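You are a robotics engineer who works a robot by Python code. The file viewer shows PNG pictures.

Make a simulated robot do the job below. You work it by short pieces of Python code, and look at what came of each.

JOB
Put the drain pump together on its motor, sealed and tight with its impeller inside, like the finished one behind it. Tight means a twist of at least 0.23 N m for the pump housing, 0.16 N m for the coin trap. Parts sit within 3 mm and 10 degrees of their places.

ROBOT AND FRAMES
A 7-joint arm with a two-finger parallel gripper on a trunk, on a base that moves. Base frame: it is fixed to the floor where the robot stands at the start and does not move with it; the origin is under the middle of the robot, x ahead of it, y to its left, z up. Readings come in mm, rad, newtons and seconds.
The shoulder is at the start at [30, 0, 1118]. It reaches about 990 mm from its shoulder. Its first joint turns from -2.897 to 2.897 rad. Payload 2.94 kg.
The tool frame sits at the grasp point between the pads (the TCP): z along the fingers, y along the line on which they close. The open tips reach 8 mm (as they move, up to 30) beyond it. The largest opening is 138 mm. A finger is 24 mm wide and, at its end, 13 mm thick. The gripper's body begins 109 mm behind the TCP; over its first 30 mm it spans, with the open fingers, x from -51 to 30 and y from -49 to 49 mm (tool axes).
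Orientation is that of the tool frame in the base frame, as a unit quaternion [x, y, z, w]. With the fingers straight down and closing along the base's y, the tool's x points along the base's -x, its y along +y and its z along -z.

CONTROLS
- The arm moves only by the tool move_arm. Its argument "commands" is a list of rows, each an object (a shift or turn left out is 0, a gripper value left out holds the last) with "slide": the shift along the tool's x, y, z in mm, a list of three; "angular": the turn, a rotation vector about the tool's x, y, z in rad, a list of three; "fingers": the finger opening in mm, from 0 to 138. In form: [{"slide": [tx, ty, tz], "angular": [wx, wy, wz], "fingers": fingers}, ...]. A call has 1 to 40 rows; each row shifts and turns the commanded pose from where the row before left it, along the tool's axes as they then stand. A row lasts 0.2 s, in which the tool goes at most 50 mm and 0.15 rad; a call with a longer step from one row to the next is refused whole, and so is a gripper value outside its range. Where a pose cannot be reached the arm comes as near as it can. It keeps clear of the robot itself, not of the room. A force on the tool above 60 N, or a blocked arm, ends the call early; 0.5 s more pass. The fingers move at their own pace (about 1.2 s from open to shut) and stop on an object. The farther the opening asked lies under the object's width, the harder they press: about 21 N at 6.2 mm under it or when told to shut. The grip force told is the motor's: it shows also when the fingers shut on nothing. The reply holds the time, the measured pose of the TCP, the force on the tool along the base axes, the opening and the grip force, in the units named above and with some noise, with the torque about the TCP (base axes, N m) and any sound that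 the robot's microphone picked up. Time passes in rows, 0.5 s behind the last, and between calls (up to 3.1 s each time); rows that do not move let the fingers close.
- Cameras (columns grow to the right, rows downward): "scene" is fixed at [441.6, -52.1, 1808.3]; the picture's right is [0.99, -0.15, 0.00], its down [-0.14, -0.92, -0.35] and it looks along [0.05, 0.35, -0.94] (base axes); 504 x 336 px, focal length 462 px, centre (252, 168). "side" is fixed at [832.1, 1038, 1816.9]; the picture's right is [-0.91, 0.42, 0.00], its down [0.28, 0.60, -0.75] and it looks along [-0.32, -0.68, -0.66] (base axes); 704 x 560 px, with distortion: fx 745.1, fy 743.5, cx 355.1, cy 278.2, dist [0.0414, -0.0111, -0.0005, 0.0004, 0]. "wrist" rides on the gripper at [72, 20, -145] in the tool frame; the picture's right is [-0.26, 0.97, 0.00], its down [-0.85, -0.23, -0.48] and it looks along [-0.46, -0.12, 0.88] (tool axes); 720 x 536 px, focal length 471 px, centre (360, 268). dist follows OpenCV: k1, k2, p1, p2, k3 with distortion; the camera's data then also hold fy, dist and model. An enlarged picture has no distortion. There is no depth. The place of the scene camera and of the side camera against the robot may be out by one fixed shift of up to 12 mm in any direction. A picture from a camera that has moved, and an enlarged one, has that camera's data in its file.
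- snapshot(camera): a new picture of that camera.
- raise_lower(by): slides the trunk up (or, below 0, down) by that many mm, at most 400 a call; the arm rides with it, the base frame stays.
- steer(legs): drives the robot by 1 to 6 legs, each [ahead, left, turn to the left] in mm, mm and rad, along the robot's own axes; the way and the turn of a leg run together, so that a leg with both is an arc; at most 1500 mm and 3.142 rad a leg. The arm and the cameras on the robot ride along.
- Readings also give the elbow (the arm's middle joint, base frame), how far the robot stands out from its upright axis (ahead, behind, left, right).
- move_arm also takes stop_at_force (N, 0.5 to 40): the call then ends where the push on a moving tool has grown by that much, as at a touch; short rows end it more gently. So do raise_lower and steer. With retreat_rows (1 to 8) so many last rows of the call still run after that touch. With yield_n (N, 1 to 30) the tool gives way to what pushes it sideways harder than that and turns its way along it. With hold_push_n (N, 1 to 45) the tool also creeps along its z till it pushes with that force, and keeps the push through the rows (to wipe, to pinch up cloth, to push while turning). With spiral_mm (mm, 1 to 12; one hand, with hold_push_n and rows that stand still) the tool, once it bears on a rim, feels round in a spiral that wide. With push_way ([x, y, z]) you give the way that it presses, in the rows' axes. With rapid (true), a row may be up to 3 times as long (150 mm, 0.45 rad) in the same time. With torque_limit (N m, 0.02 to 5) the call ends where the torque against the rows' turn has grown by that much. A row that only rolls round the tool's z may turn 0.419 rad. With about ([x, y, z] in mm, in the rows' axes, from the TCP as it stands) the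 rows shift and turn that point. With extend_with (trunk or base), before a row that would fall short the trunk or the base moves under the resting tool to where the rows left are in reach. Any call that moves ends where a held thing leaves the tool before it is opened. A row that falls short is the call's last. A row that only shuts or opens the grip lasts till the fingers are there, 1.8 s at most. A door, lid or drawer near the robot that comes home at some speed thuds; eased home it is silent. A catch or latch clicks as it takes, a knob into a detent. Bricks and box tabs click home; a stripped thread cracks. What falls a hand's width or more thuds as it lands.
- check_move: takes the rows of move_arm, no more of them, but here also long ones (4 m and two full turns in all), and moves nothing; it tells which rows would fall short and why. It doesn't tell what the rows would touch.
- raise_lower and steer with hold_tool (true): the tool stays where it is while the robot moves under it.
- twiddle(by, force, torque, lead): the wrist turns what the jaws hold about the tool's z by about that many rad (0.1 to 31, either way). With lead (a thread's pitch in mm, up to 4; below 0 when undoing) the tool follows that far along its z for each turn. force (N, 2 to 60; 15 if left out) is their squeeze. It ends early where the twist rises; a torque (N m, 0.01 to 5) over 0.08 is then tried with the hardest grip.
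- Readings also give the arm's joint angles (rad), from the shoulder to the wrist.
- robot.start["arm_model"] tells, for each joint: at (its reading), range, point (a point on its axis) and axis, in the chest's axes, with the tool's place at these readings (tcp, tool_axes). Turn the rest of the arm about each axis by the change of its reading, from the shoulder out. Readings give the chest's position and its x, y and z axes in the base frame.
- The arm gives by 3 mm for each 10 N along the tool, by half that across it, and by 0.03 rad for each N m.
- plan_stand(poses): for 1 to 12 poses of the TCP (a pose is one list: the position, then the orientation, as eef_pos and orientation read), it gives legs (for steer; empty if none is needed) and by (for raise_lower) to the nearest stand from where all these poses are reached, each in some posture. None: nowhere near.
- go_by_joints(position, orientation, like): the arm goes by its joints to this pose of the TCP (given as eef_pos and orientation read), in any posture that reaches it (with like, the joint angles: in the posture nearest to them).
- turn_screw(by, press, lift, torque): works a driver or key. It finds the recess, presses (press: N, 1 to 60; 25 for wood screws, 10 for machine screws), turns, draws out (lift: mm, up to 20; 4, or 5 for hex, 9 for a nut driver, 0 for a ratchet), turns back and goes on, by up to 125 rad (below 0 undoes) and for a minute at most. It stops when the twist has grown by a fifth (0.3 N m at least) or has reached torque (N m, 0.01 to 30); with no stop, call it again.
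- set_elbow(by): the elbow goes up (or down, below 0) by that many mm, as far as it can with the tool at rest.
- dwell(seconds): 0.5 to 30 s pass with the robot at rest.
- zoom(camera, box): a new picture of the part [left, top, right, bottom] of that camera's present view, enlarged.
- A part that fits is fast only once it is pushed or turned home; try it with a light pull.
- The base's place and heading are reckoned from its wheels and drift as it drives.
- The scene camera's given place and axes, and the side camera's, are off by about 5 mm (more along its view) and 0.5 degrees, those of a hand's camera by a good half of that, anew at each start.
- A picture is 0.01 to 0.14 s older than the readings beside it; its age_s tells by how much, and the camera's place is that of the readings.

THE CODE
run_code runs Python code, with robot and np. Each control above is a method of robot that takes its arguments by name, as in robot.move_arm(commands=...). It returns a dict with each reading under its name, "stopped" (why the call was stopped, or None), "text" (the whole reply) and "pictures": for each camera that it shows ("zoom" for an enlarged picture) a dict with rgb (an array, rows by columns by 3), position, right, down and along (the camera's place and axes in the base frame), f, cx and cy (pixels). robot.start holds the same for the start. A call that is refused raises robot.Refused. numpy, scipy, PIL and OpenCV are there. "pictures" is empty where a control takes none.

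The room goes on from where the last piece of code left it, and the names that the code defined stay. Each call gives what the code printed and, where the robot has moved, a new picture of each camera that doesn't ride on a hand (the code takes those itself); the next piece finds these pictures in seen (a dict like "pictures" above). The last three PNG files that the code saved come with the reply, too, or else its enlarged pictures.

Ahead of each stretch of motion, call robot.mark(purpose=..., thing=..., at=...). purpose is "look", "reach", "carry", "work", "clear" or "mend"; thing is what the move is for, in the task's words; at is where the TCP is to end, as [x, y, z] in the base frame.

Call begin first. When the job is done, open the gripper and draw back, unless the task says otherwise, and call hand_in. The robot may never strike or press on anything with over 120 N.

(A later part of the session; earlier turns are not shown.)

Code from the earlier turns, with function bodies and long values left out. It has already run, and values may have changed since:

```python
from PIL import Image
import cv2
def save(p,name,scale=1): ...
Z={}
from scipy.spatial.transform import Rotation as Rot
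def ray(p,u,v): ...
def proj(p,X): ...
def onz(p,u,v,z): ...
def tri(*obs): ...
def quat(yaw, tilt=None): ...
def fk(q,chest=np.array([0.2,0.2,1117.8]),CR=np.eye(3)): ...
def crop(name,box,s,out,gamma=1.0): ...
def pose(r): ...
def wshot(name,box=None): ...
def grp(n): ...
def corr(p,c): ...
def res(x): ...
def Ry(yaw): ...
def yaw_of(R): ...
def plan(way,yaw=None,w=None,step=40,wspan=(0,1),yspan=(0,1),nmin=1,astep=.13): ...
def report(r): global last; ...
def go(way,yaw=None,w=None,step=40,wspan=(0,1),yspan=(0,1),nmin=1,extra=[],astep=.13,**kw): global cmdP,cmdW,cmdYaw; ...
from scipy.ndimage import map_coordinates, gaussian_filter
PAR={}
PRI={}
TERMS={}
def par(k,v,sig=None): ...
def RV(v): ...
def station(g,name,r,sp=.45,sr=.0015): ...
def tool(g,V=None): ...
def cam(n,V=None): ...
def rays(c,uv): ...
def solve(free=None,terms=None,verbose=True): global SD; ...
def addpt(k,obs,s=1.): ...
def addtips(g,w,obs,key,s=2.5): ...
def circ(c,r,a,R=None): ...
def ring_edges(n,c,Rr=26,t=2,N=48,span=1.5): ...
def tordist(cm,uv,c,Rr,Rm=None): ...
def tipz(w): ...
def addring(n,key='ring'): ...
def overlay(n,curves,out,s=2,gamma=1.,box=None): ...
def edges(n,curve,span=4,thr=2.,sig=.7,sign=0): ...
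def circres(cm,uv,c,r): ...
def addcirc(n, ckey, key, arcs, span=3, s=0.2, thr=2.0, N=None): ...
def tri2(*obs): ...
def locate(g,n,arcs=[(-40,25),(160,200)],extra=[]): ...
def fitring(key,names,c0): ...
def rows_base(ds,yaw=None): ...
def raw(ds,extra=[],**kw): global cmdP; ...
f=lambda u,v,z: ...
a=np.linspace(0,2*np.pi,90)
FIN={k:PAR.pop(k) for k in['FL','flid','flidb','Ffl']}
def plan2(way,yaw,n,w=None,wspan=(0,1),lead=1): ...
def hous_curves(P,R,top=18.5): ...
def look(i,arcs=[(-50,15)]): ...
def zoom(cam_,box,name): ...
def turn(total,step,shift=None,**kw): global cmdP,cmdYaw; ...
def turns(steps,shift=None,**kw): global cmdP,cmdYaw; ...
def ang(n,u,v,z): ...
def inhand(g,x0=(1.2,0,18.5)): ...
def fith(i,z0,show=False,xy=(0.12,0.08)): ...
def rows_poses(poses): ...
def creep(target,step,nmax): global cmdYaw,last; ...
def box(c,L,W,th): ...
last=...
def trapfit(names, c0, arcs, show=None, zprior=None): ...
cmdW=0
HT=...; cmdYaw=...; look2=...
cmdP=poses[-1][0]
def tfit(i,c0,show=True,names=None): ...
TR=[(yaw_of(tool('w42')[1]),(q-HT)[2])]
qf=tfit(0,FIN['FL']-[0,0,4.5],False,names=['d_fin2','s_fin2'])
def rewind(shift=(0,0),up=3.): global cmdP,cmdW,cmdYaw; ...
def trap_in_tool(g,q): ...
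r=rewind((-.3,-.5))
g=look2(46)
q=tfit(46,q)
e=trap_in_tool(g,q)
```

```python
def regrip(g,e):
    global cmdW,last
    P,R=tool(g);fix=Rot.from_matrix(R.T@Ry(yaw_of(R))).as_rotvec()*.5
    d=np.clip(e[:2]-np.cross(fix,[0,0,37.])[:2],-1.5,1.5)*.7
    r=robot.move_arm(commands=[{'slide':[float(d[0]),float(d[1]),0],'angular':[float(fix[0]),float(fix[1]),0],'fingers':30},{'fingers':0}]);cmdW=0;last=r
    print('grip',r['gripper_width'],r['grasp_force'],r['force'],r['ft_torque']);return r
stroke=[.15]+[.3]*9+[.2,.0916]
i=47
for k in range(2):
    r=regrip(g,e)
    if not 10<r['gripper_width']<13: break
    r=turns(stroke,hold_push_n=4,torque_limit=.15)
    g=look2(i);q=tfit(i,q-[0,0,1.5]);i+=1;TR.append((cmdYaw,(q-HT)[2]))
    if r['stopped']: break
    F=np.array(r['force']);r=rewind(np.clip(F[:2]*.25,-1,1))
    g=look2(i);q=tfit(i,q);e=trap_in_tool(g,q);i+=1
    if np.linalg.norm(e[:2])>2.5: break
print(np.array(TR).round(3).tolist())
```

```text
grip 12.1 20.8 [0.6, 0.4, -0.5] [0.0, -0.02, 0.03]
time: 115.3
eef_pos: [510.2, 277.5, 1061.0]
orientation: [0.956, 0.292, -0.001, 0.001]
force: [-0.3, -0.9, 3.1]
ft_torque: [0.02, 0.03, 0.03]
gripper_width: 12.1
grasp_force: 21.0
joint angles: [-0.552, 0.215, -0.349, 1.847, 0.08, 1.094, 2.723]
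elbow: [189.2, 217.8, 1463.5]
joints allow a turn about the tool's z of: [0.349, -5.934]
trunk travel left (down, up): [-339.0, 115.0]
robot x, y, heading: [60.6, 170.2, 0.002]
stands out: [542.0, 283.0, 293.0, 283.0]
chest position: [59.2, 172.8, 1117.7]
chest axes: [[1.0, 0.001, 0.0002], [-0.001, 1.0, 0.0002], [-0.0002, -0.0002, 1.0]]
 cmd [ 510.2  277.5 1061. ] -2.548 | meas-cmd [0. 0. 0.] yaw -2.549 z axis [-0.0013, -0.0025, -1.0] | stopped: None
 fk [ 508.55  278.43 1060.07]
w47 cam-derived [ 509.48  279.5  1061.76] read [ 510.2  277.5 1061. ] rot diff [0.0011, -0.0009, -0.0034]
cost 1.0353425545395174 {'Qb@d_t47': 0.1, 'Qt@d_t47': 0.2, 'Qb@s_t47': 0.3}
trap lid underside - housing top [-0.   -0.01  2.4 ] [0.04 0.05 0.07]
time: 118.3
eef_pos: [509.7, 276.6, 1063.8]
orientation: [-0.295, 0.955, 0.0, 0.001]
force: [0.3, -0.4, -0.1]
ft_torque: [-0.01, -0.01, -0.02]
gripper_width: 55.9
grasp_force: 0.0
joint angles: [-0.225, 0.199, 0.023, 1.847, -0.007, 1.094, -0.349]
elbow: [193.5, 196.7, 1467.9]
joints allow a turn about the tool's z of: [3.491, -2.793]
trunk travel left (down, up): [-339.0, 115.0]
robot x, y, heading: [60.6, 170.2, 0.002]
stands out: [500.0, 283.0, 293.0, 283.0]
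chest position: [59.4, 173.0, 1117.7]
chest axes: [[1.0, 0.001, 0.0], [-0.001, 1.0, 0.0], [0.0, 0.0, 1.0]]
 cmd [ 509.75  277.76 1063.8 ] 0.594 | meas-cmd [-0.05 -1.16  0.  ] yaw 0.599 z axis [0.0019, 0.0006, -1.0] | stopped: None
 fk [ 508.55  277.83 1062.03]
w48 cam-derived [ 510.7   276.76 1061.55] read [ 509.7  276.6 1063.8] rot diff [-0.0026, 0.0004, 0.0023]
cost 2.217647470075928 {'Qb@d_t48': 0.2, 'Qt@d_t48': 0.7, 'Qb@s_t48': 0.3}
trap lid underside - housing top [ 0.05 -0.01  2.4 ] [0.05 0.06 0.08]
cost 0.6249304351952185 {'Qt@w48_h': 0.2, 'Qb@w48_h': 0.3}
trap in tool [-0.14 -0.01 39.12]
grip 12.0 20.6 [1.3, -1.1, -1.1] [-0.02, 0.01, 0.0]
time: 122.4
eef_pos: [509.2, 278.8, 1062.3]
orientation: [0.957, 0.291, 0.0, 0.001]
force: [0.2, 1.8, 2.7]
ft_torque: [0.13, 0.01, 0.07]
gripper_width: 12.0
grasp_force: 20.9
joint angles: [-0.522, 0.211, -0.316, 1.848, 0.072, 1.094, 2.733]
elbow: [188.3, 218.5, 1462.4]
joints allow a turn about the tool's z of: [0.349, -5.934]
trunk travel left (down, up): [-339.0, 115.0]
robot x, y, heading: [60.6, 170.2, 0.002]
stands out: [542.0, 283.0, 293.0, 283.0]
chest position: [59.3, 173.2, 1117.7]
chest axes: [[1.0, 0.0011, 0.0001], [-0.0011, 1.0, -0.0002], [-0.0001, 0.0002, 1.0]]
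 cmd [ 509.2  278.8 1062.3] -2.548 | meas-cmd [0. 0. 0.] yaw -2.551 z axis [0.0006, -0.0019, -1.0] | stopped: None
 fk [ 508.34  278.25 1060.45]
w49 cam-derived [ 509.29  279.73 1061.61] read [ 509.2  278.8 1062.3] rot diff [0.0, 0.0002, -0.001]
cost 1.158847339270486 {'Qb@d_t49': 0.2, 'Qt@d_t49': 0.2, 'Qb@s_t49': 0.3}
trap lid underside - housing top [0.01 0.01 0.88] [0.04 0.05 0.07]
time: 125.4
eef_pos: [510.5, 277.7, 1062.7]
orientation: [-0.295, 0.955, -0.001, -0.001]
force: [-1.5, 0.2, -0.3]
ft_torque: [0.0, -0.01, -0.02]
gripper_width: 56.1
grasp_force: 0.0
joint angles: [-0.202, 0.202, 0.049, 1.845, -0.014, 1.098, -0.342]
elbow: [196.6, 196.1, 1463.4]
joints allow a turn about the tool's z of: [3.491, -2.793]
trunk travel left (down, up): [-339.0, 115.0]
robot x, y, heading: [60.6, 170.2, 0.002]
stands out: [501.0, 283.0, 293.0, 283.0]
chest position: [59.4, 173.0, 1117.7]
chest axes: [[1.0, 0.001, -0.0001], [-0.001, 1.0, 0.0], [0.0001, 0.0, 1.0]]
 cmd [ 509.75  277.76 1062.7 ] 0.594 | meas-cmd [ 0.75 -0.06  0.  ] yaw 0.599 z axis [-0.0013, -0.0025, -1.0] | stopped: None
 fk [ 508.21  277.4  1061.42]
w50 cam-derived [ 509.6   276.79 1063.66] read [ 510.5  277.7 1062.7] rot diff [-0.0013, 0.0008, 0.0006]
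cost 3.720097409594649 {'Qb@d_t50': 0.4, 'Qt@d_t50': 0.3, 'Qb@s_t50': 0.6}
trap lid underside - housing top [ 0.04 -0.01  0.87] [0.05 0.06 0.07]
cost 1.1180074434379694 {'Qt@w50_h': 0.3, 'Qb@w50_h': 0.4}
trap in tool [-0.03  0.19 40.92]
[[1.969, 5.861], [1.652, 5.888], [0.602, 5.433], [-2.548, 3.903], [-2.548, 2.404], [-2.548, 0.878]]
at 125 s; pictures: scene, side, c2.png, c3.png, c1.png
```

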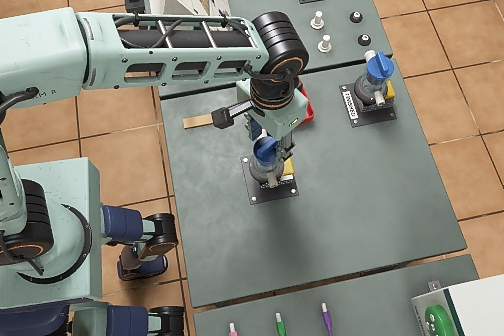

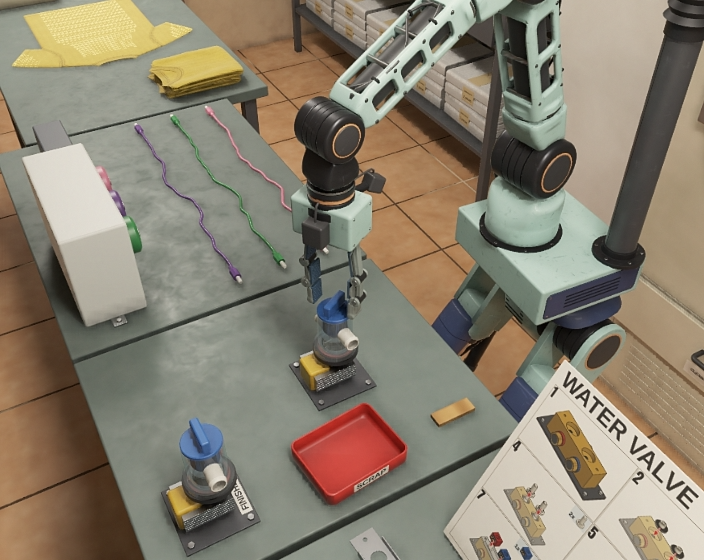

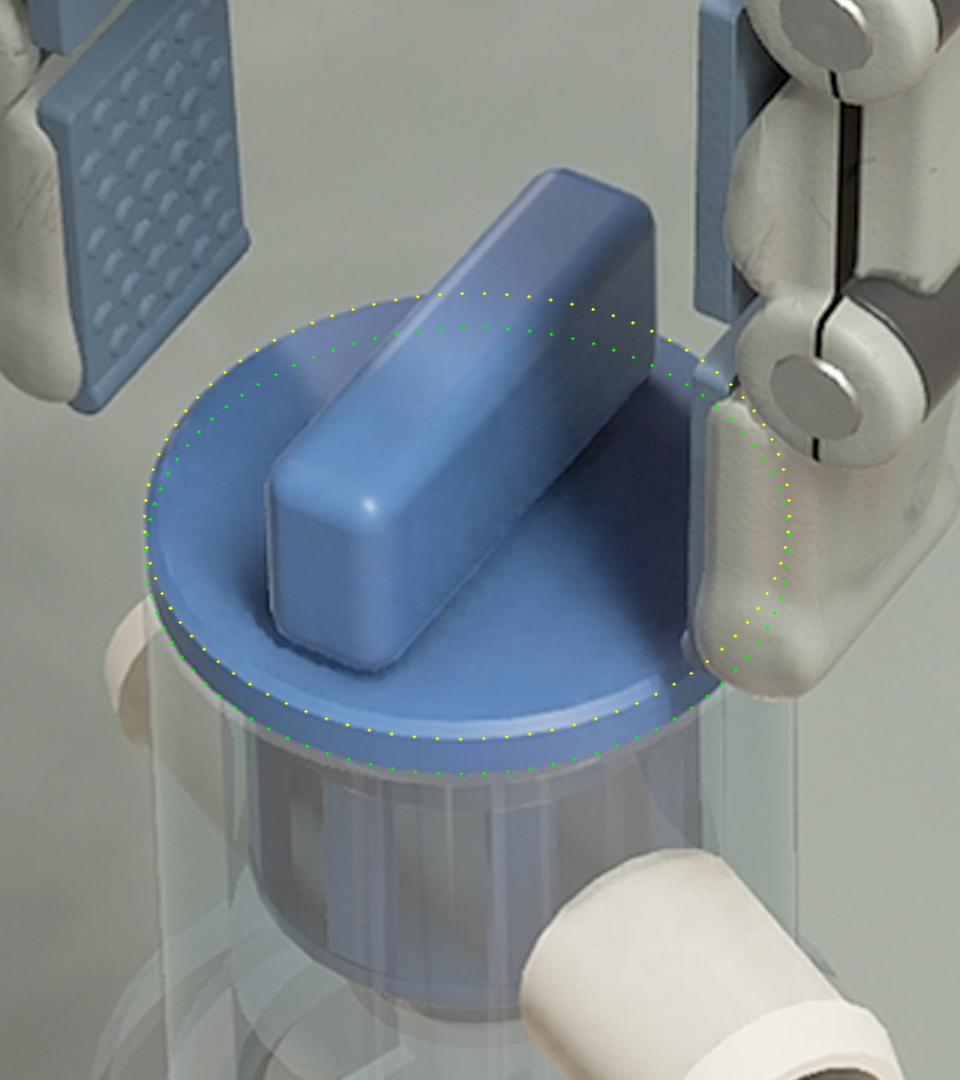

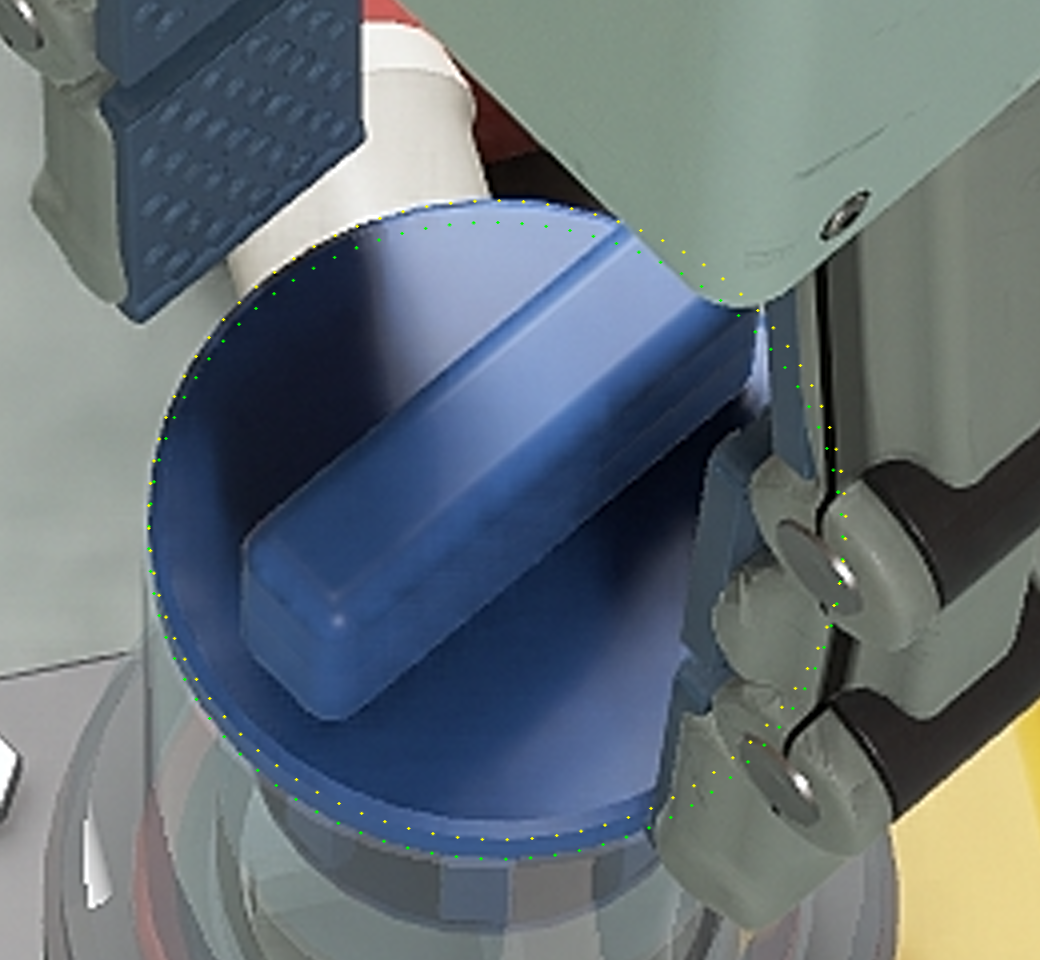

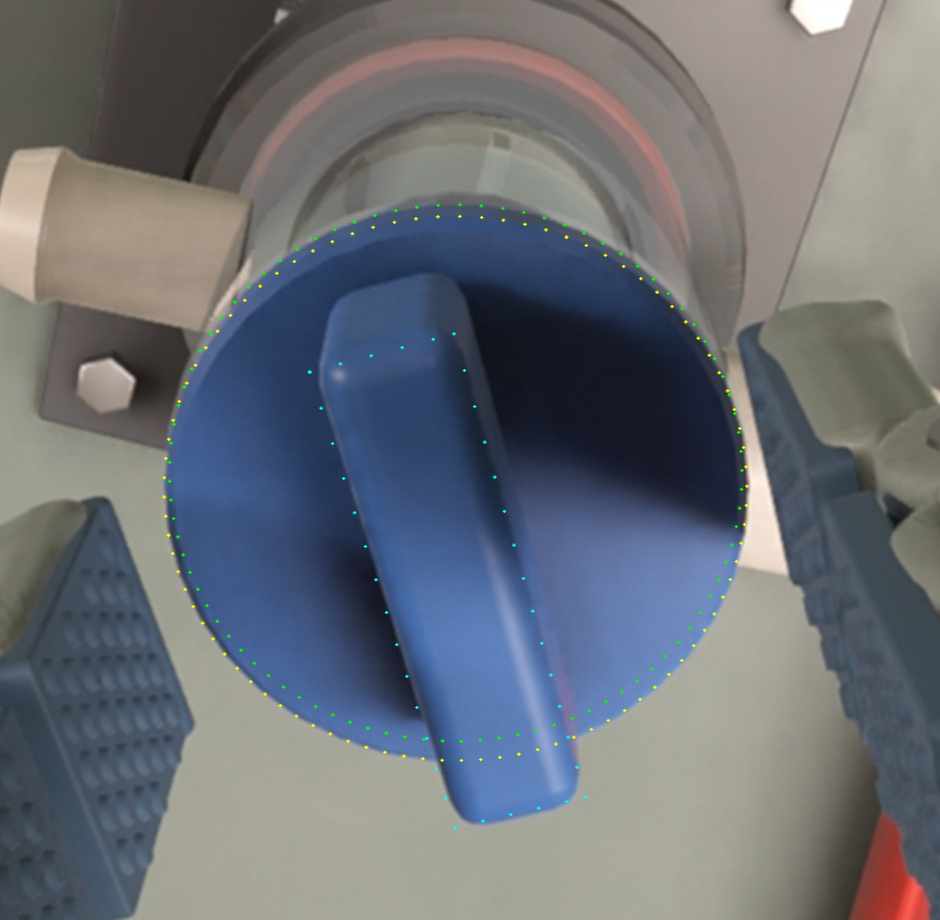

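```python
r=robot.move_arm(commands=[{'slide':[0,.1,3],'fingers':30},{'fingers':8}]);cmdW=8;last=r
print('grip',r['gripper_width'],r['grasp_force'],r['force'],r['ft_torque'])
r=turns([.15,.3,.3,.3,.28,.2,.1,.05]+[.02]*26,hold_push_n=3,torque_limit=.11)
g=look2(51);q=tfit(51,HT+[0,0,0])
```

```text
grip 12.0 8.6 [-0.9, 0.5, 0.8] [-0.01, -0.01, -0.04]
time: 128.5
eef_pos: [508.8, 278.8, 1059.1]
orientation: [0.43, 0.903, 0.001, -0.001]
force: [1.3, 0.5, 0.0]
ft_torque: [0.02, -0.03, -0.2]
gripper_width: 12.3
grasp_force: 12.6
joint angles: [-0.339, 0.204, -0.108, 1.852, 0.028, 1.087, 1.108]
elbow: [190.6, 208.5, 1462.4]
joints allow a turn about the tool's z of: [1.92, -4.189]
trunk travel left (down, up): [-339.0, 115.0]
robot x, y, heading: [60.6, 170.1, 0.002]
stands out: [505.0, 283.0, 293.0, 283.0]
chest position: [59.4, 173.1, 1117.6]
chest axes: [[1.0, 0.001, 0.0], [-0.001, 1.0, -0.0001], [0.0, 0.0001, 1.0]]
stopped in row 8: the torque grew by the amount asked; the commanded pose is now the measured one
 cmd [ 508.8  278.8 1059.1] -0.889 | meas-cmd [0. 0. 0.] yaw -0.889 z axis [-0.0009, 0.0027, -1.0] | stopped: stopped in row 8: the torque grew by the amount asked; the commanded pose is now the measured one
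 fk [ 508.    278.57 1058.56]
w51 cam-derived [ 508.95  278.61 1058.89] read [ 508.8  278.8 1059.1] rot diff [-0.0018, 0.0012, -0.0001]
cost 5.836733347934723 {'Qb@d_t51': 0.9, 'Qt@d_t51': 0.3, 'Qb@s_t51': 0.4}
trap lid underside - housing top [0.03 0.11 0.19] [0.05 0.06 0.09]
at 128 s; pictures: scene, side, s_t51.png, c2.png, c3.png
```

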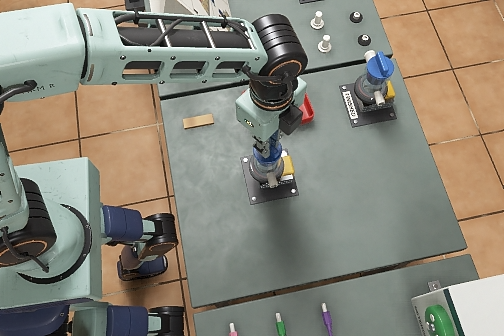

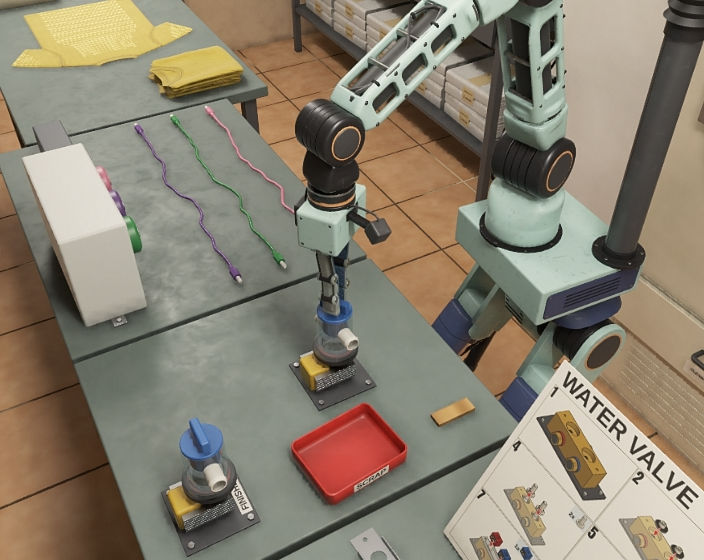

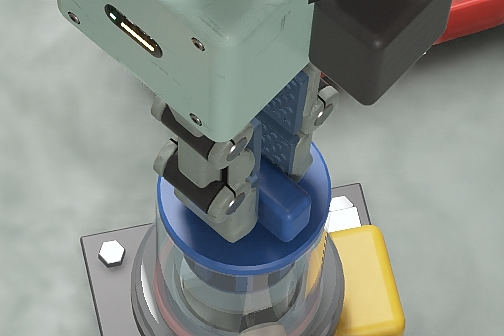

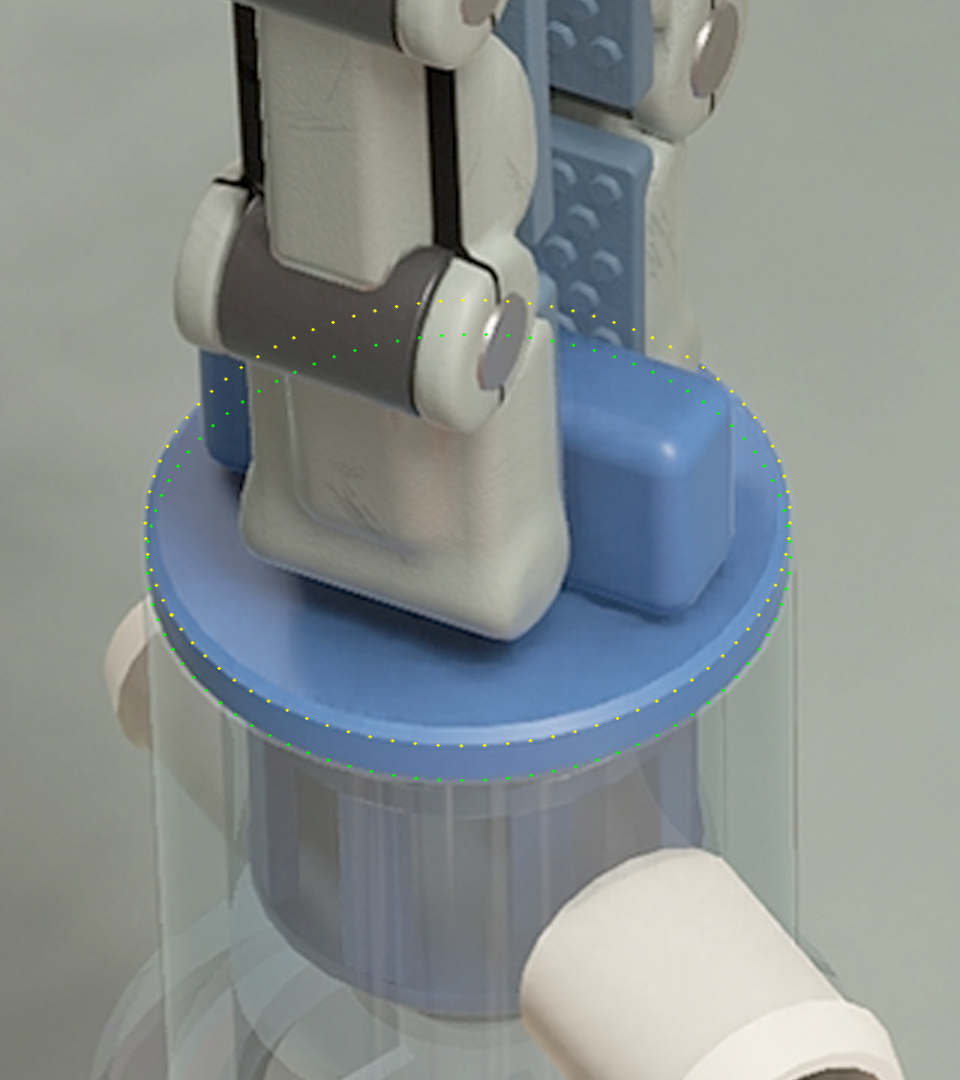

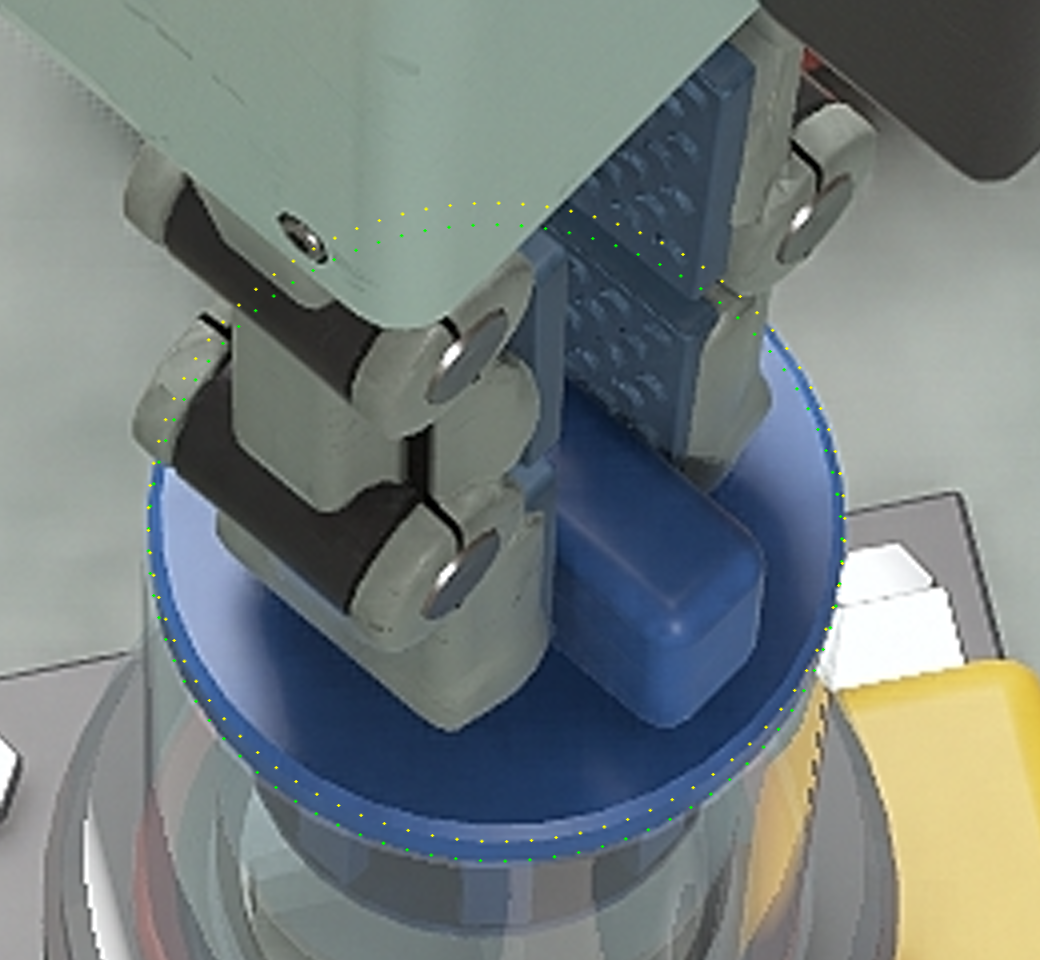

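```python
r=robot.move_arm(commands=[{'angular':[0,0,.012],'slide':[0,0,.8]},{'fingers':0}]);cmdYaw-=.012;cmdW=0;last=r
print('grip',r['gripper_width'],r['grasp_force'],r['force'],r['ft_torque'],r['joint angles'][6])
if r['ft_torque'][2]<.26: creep(.26,.007,8)
g=look2(52);q=tfit(52,HT+[0,0,.15]);print(last['text'])
```

```text
grip 12.1 20.4 [-0.3, 0.6, 3.0] [0.04, 0.02, -0.09] 1.11
0 -0.908 -0.893 1.115 T [0.01, 0.02, 0.1] F [0.0, 0.1, 3.0] 12.1 20.7 [] None
1 -0.915 -0.898 1.117 T [-0.01, 0.0, 0.17] F [0.5, 0.8, 3.0] 12.1 20.9 [] None
2 -0.922 -0.9 1.119 T [-0.02, -0.01, 0.19] F [0.1, 0.4, 2.7] 12.1 20.3 [] None
3 -0.929 -0.909 1.129 T [0.02, 0.02, 0.2] F [-0.1, 0.2, 1.9] 12.1 21.0 [] None
4 -0.936 -0.92 1.14 T [0.03, 0.04, 0.22] F [0.2, 1.3, 1.9] 12.1 21.2 [] None
5 -0.943 -0.92 1.141 T [0.03, 0.0, 0.19] F [0.4, 0.7, 3.0] 12.1 20.7 [] None
6 -0.95 -0.931 1.15 T [0.03, 0.02, 0.16] F [0.8, 1.1, 2.1] 12.1 21.3 [] None
7 -0.957 -0.941 1.161 T [0.02, 0.04, 0.21] F [-0.5, 0.4, 2.7] 12.1 20.8 [] None
w52 cam-derived [ 508.89  279.57 1059.03] read [ 508.8  278.8 1059. ] rot diff [0.001, -0.0004, 0.0]
cost 14.705099783733997 {'Qb@d_t52': 1.3, 'Qt@d_t52': 0.7, 'Qb@s_t52': 0.3}
trap lid underside - housing top [ 0.07  0.21 -0.11] [0.05 0.06 0.09]
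time: 131.7
eef_pos: [508.8, 278.8, 1059.0]
orientation: [0.453, 0.891, 0.001, -0.001]
force: [-0.5, 0.4, 2.7]
ft_torque: [0.02, 0.04, 0.21]
gripper_width: 12.1
grasp_force: 20.8
joint angles: [-0.344, 0.204, -0.113, 1.854, 0.03, 1.086, 1.161]
elbow: [192.6, 205.8, 1463.2]
joints allow a turn about the tool's z of: [1.92, -4.363]
trunk travel left (down, up): [-339.0, 115.0]
robot x, y, heading: [60.6, 170.2, 0.002]
stands out: [505.0, 283.0, 293.0, 283.0]
chest position: [59.3, 173.0, 1117.7]
chest axes: [[1.0, 0.001, 0.0002], [-0.001, 1.0, 0.0], [-0.0002, 0.0, 1.0]]
at 132 s; pictures: scene, side, s_t52.png, c2.png, c3.png
```

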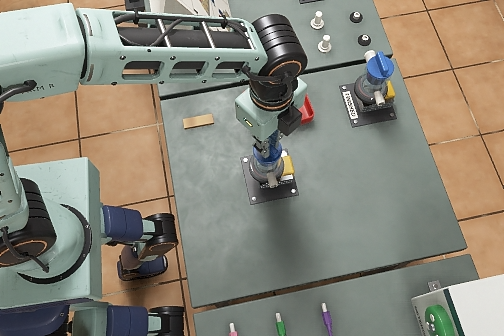

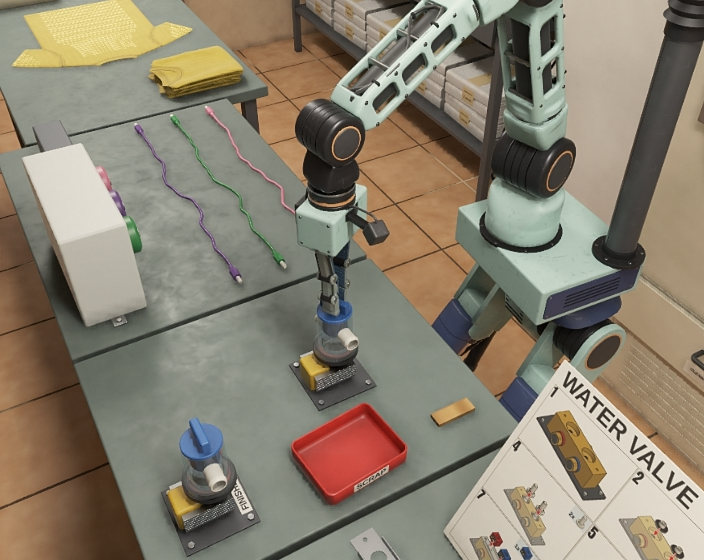

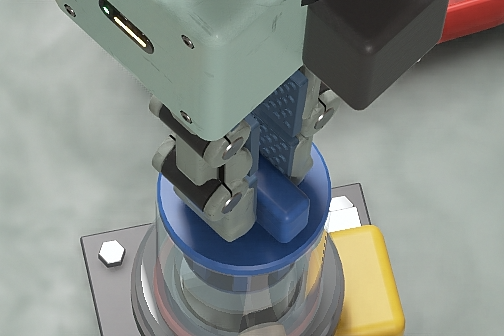

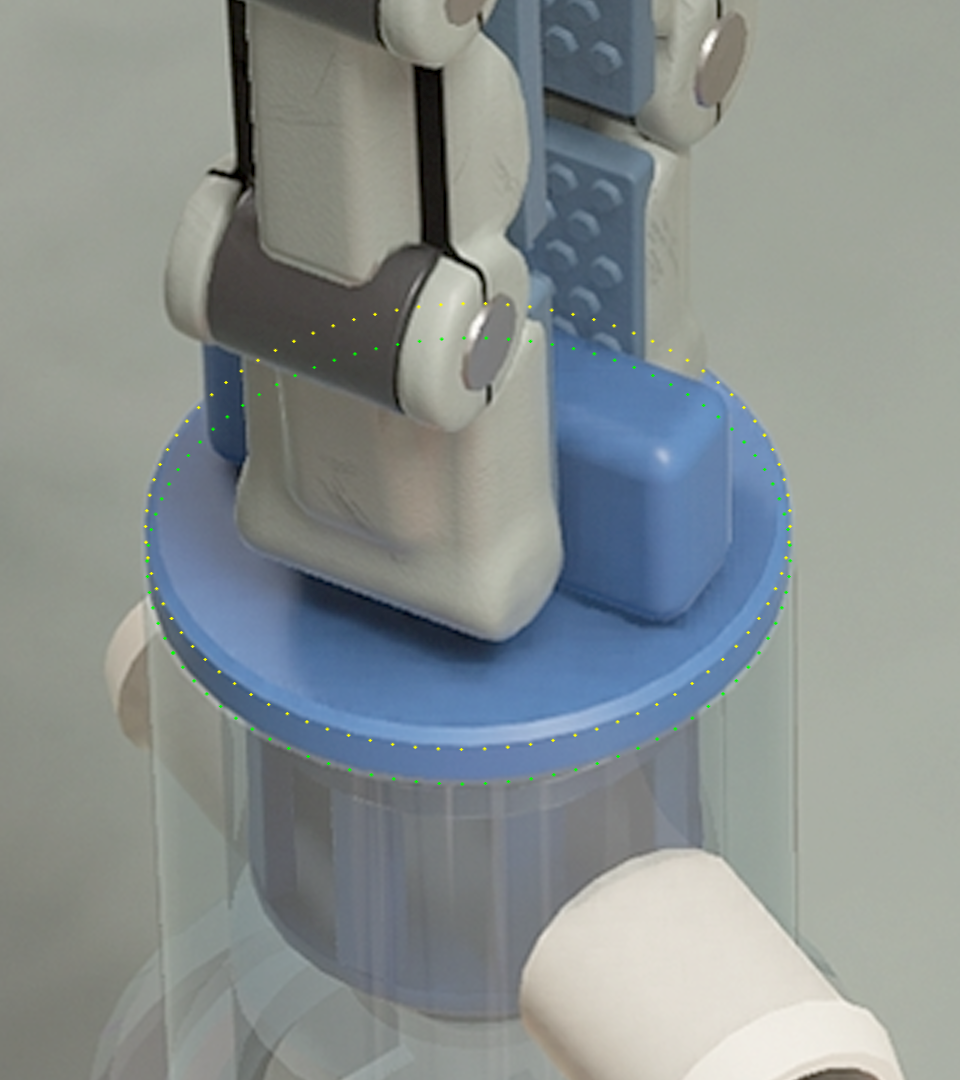

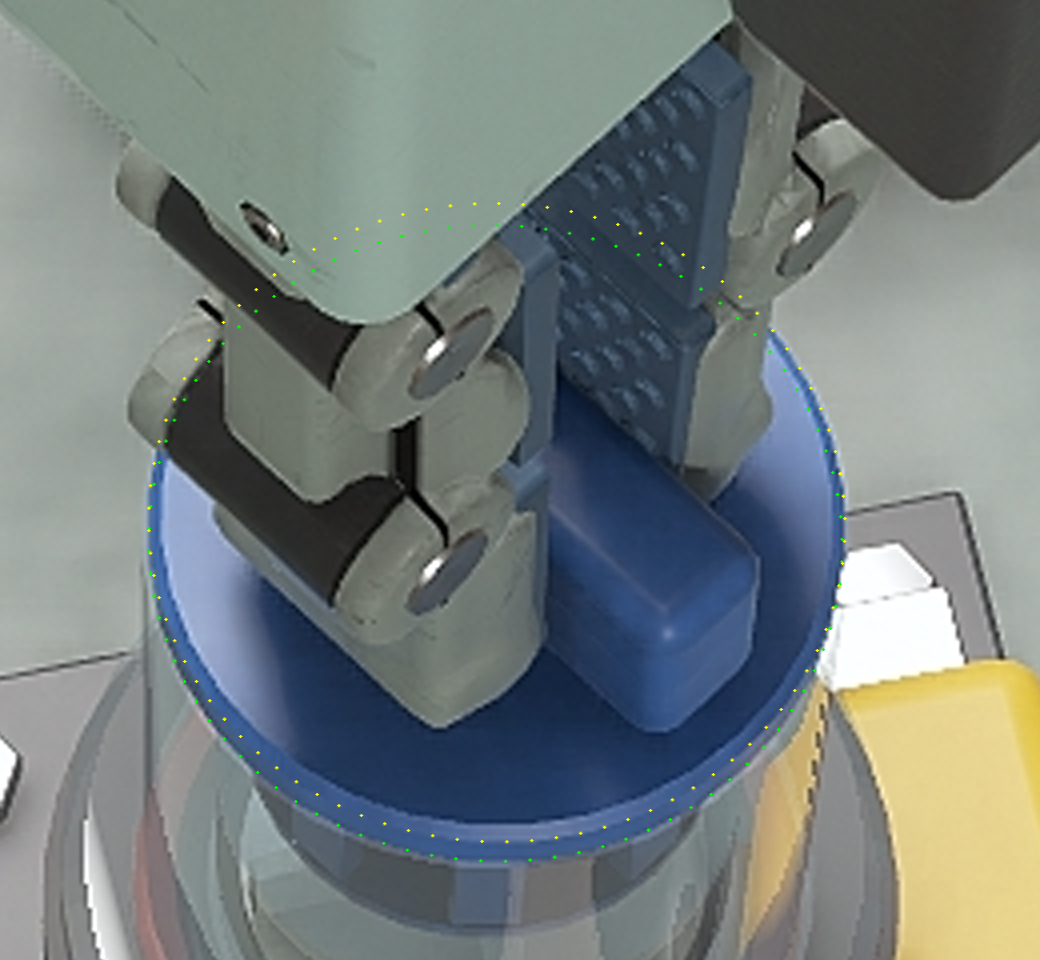

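```python
def creep2(target,step,n,nmax,first=None):
    global cmdYaw,last
    for i in range(nmax):
        rows=[{'angular':[0,0,step]} for _ in range(n)]
        if i==0 and first is not None: rows[0]['fingers']=first
        r=robot.move_arm(commands=rows);cmdYaw-=step*n;last=r
        known=('time','eef','orient','force','ft_','grip','grasp','joint','elbow','trunk','robot x','stands','chest')
        extra=[l for l in r['text'].split('\n') if not l.startswith(known)]
        print(i,round(cmdYaw,3),round(yaw_of(pose(r)[1]),3),'T',r['ft_torque'],'F',r['force'],r['gripper_width'],r['grasp_force'],extra)
        if r['ft_torque'][2]>=target or r['stopped'] or extra or r['gripper_width']>13.2: break
creep2(.29,.025,2,9,first=7);cmdW=7
g=look2(53);q=tfit(53,HT+[0,0,.1])
```

```text
0 -1.007 -0.985 T [-0.01, 0.03, 0.21] F [0.3, 0.6, 2.1] 12.5 12.9 []
1 -1.057 -1.034 T [0.04, 0.04, 0.26] F [0.6, -0.7, 1.8] 12.5 12.9 []
2 -1.107 -1.084 T [0.0, 0.01, 0.33] F [0.8, -0.1, -0.6] 12.5 12.8 []
w53 cam-derived [ 508.55  278.16 1058.26] read [ 508.8  278.9 1059. ] rot diff [-0.0002, 0.0019, -0.0011]
cost 2.303909668225442 {'Qb@d_t53': 0.5, 'Qt@d_t53': 0.2, 'Qb@s_t53': 0.3}
trap lid underside - housing top [0.01 0.09 0.19] [0.04 0.06 0.09]
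at 133 s; pictures: scene, side, s_t53.png, c2.png, c3.png
```

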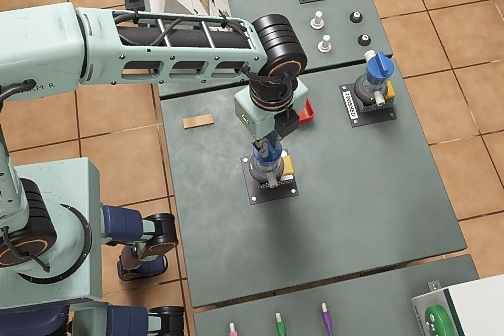

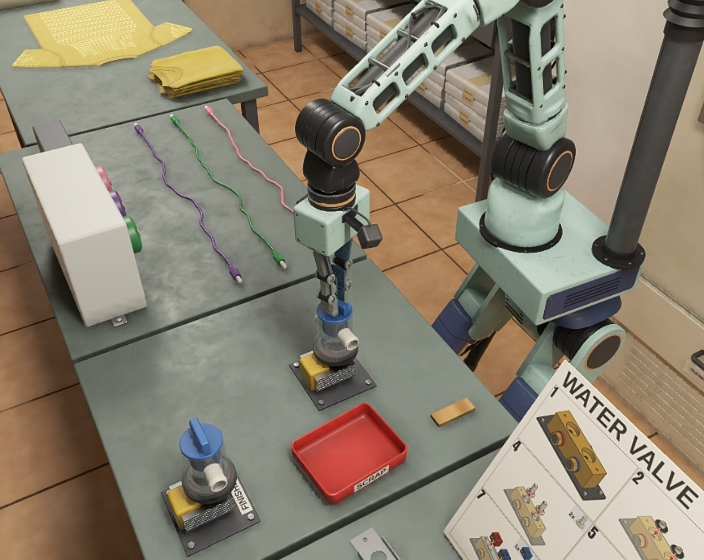

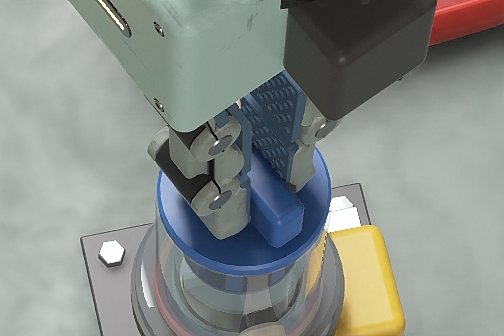

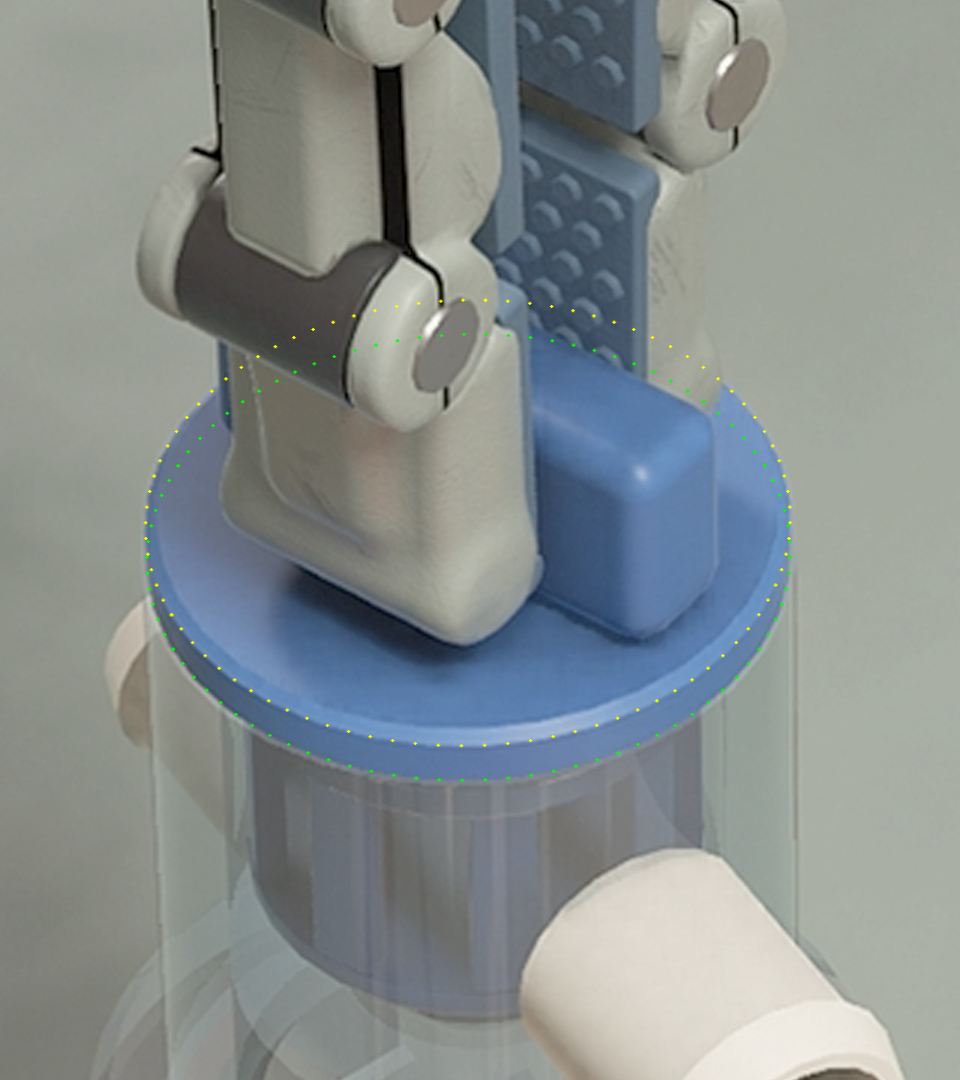

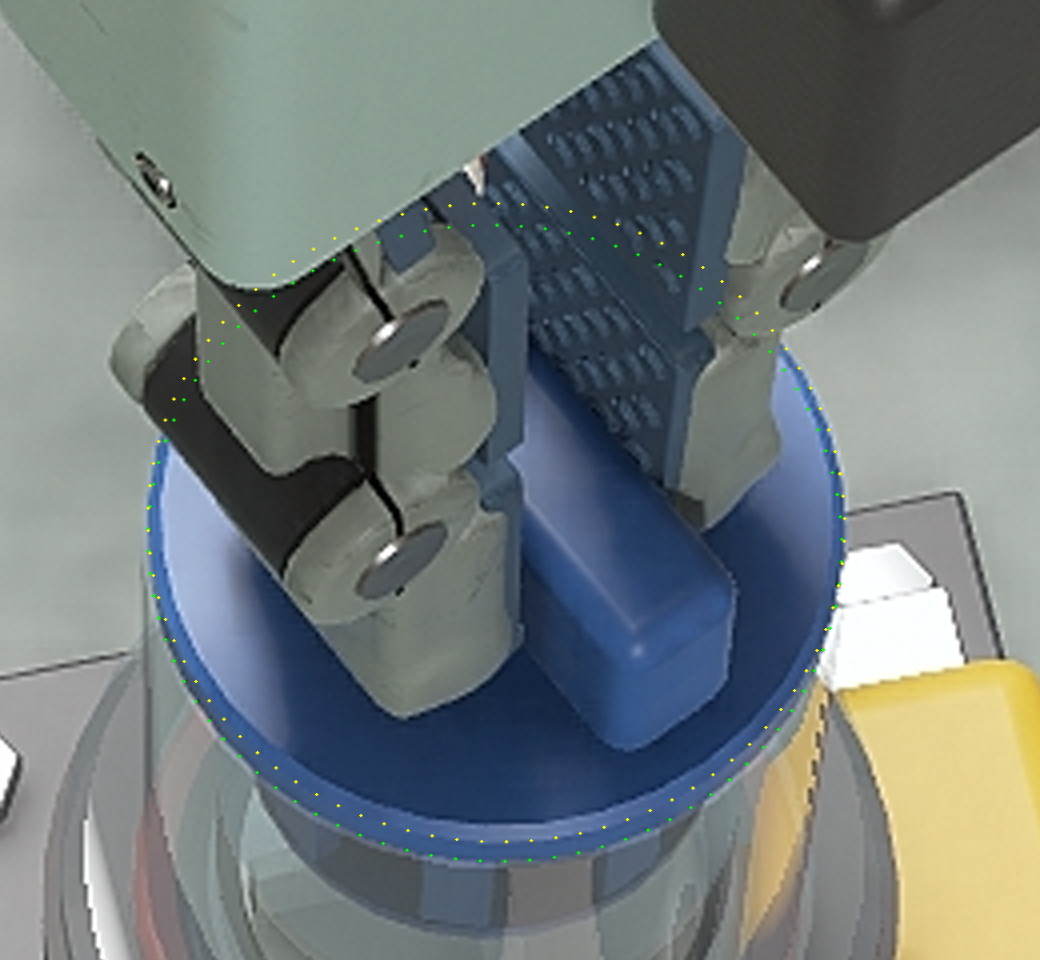

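```python
def profile(n,c,r,arc,zs):
    im=Z[n]['rgb'].astype(float)@[.3,.59,.11];cm=cam(n);e=cm['position']-c;a0=np.arctan2(e[1],e[0]);aa=a0+np.radians(np.linspace(*arc,120))
    out=[]
    for z in zs:
        uv=proj(cm,circ(c+[0,0,z],r,aa));out.append(map_coordinates(im,[uv[:,1]-.5,uv[:,0]-.5],order=3).mean())
    return np.array(out)
zs=np.arange(-3,13,.02)
def edgez(n,c,z0,w=.55,r=27.0,arc=(-35,35)):
    p=profile(n,c,r,arc,zs);g_=np.abs(np.gradient(p));m=np.abs(zs-z0)<w;i=np.argmax(g_*m);sl=slice(i-15,i+16);wv=np.clip(g_[sl]-.5*g_[i],0,None);return round(float(zs[sl]@wv/wv.sum()),3)
for i,z0 in[(42,5.87),(43,5.87),(44,5.43),(45,3.9),(46,3.9),(47,2.4),(48,2.4),(49,.88),(50,.88),(51,.2),(52,.2),(53,.2)]:
    print(i,edgez('d_t%d'%i,HT,z0,.35),edgez('d_t%d'%i,HT,z0+4),edgez('d_t%d'%i,HT,z0+6,arc=(-25,5)))
cF=np.r_[qf[:2],HT[2]];print('fin',edgez('d_fin2',cF,0.1,.35),edgez('d_fin2',cF,4.1))
img=np.full((500,1000,3),255,np.uint8)
for n,c_,col in[('d_t50',HT,(0,0,0)),('d_t51',HT,(255,0,0)),('d_t52',HT,(0,160,0)),('d_t53',HT,(0,0,255)),('d_fin2',cF,(200,0,200))]:
    p=profile(n,c_,27,(-35,35),zs[:500]);cv2.polylines(img,[np.c_[np.arange(500)*2,500-(p-40)*4].astype(np.int32)],False,col,1,cv2.LINE_AA)
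for z in range(-3,7): cv2.line(img,((z+3)*100,480),((z+3)*100,500),(0,0,0))
Image.fromarray(img).save('c1.png')
d=np.abs(Z['d_t53']['rgb'].astype(int)-Z['d_t50']['rgb'])[200:563,200:540];Image.fromarray(np.clip(d*5,0,255).astype(np.uint8)).resize((1020,1089)).save('c2.png')
```

```text
42 5.465 9.991 12.014
43 5.378 9.776 11.815
44 5.261 9.312 11.373
45 3.726 7.799 9.841
46 3.803 7.852 9.912
47 2.326 6.362 8.418
48 2.304 6.357 8.42
49 0.785 4.842 6.901
50 0.789 4.864 6.922
51 0.118 4.184 6.21
52 0.086 4.145 6.191
53 0.071 4.064 6.12
fin -0.069 4.012
at 133 s; pictures: c1.png, c2.png
```

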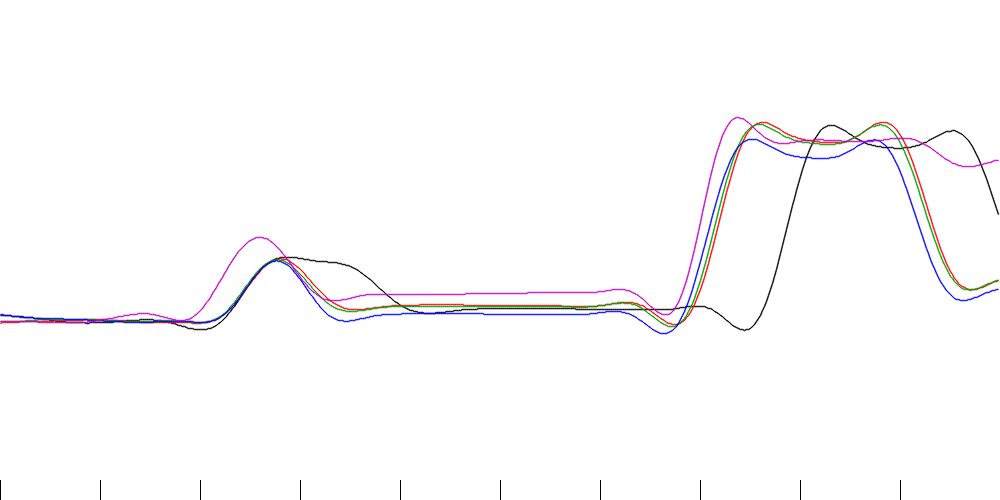

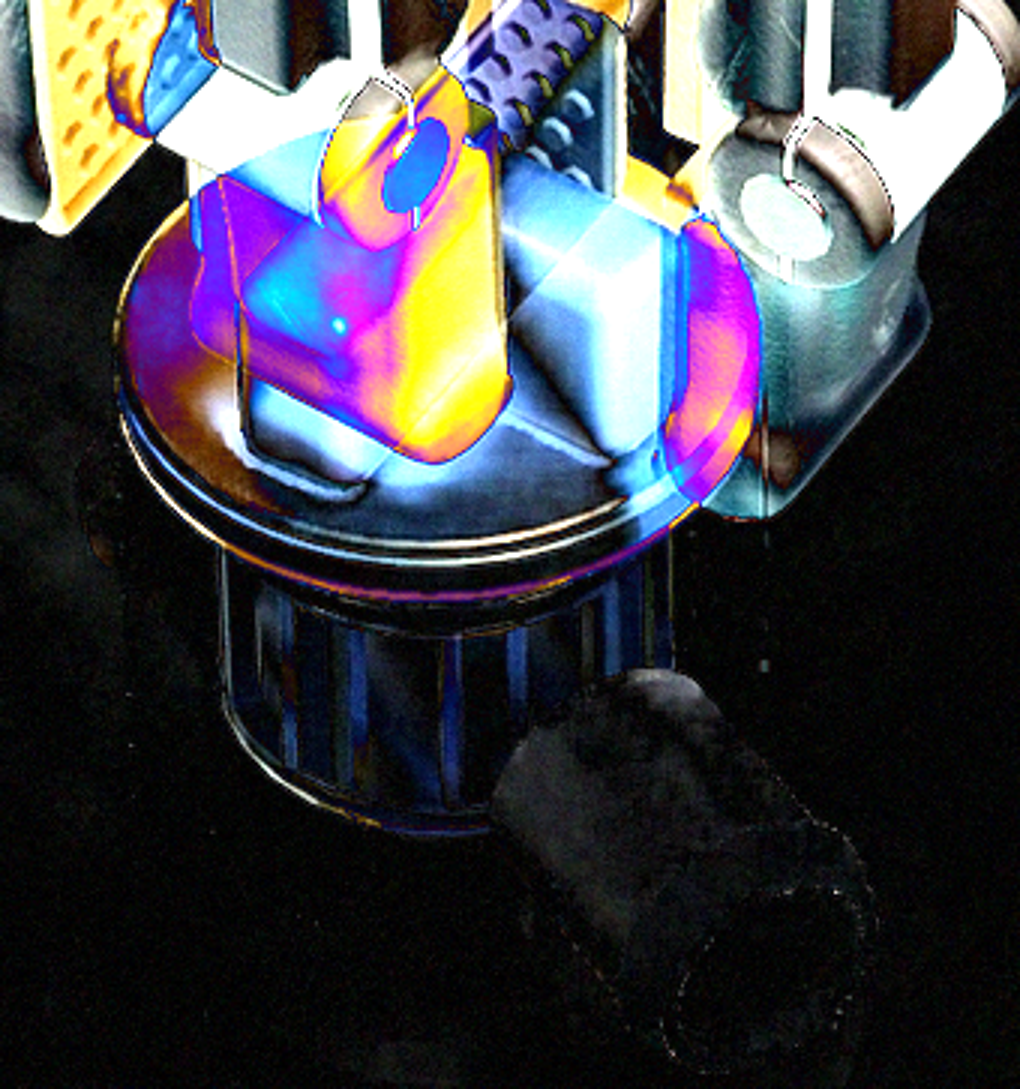

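```python
creep2(.45,.025,1,6)
g=look2(54);print(edgez('d_t54',HT,4.05),edgez('d_t54',HT,6.1,arc=(-25,5)))
Image.fromarray(np.hstack([np.array(crop(n,(140,90,350,300),3,'tmp.jpg')) for n in('s_t53','s_t54')])).save('c1.png')
```

```text
0 -1.132 -1.11 T [0.0, -0.01, 0.29] F [0.3, -0.4, -0.5] 12.5 13.4 []
1 -1.157 -1.136 T [0.01, -0.01, 0.3] F [1.0, 1.2, 0.5] 12.5 12.9 []
2 -1.182 -1.162 T [0.0, 0.02, 0.31] F [0.5, 0.2, -0.1] 12.5 12.7 []
3 -1.207 -1.187 T [0.04, -0.01, 0.32] F [0.5, 1.1, -0.3] 12.5 13.0 []
4 -1.232 -1.211 T [0.0, 0.0, 0.43] F [-0.4, 0.2, -0.1] 13.0 14.3 []
5 -1.257 -1.23 T [0.04, 0.01, 0.48] F [0.0, 0.4, 0.1] 13.9 14.2 []
w54 cam-derived [ 508.78  278.91 1058.81] read [ 508.9  278.8 1059. ] rot diff [-0.0007, 0.0013, -0.0013]
4.024 6.08
at 136 s; pictures: scene, side, d_t54.png, s_t54.png, c1.png
```

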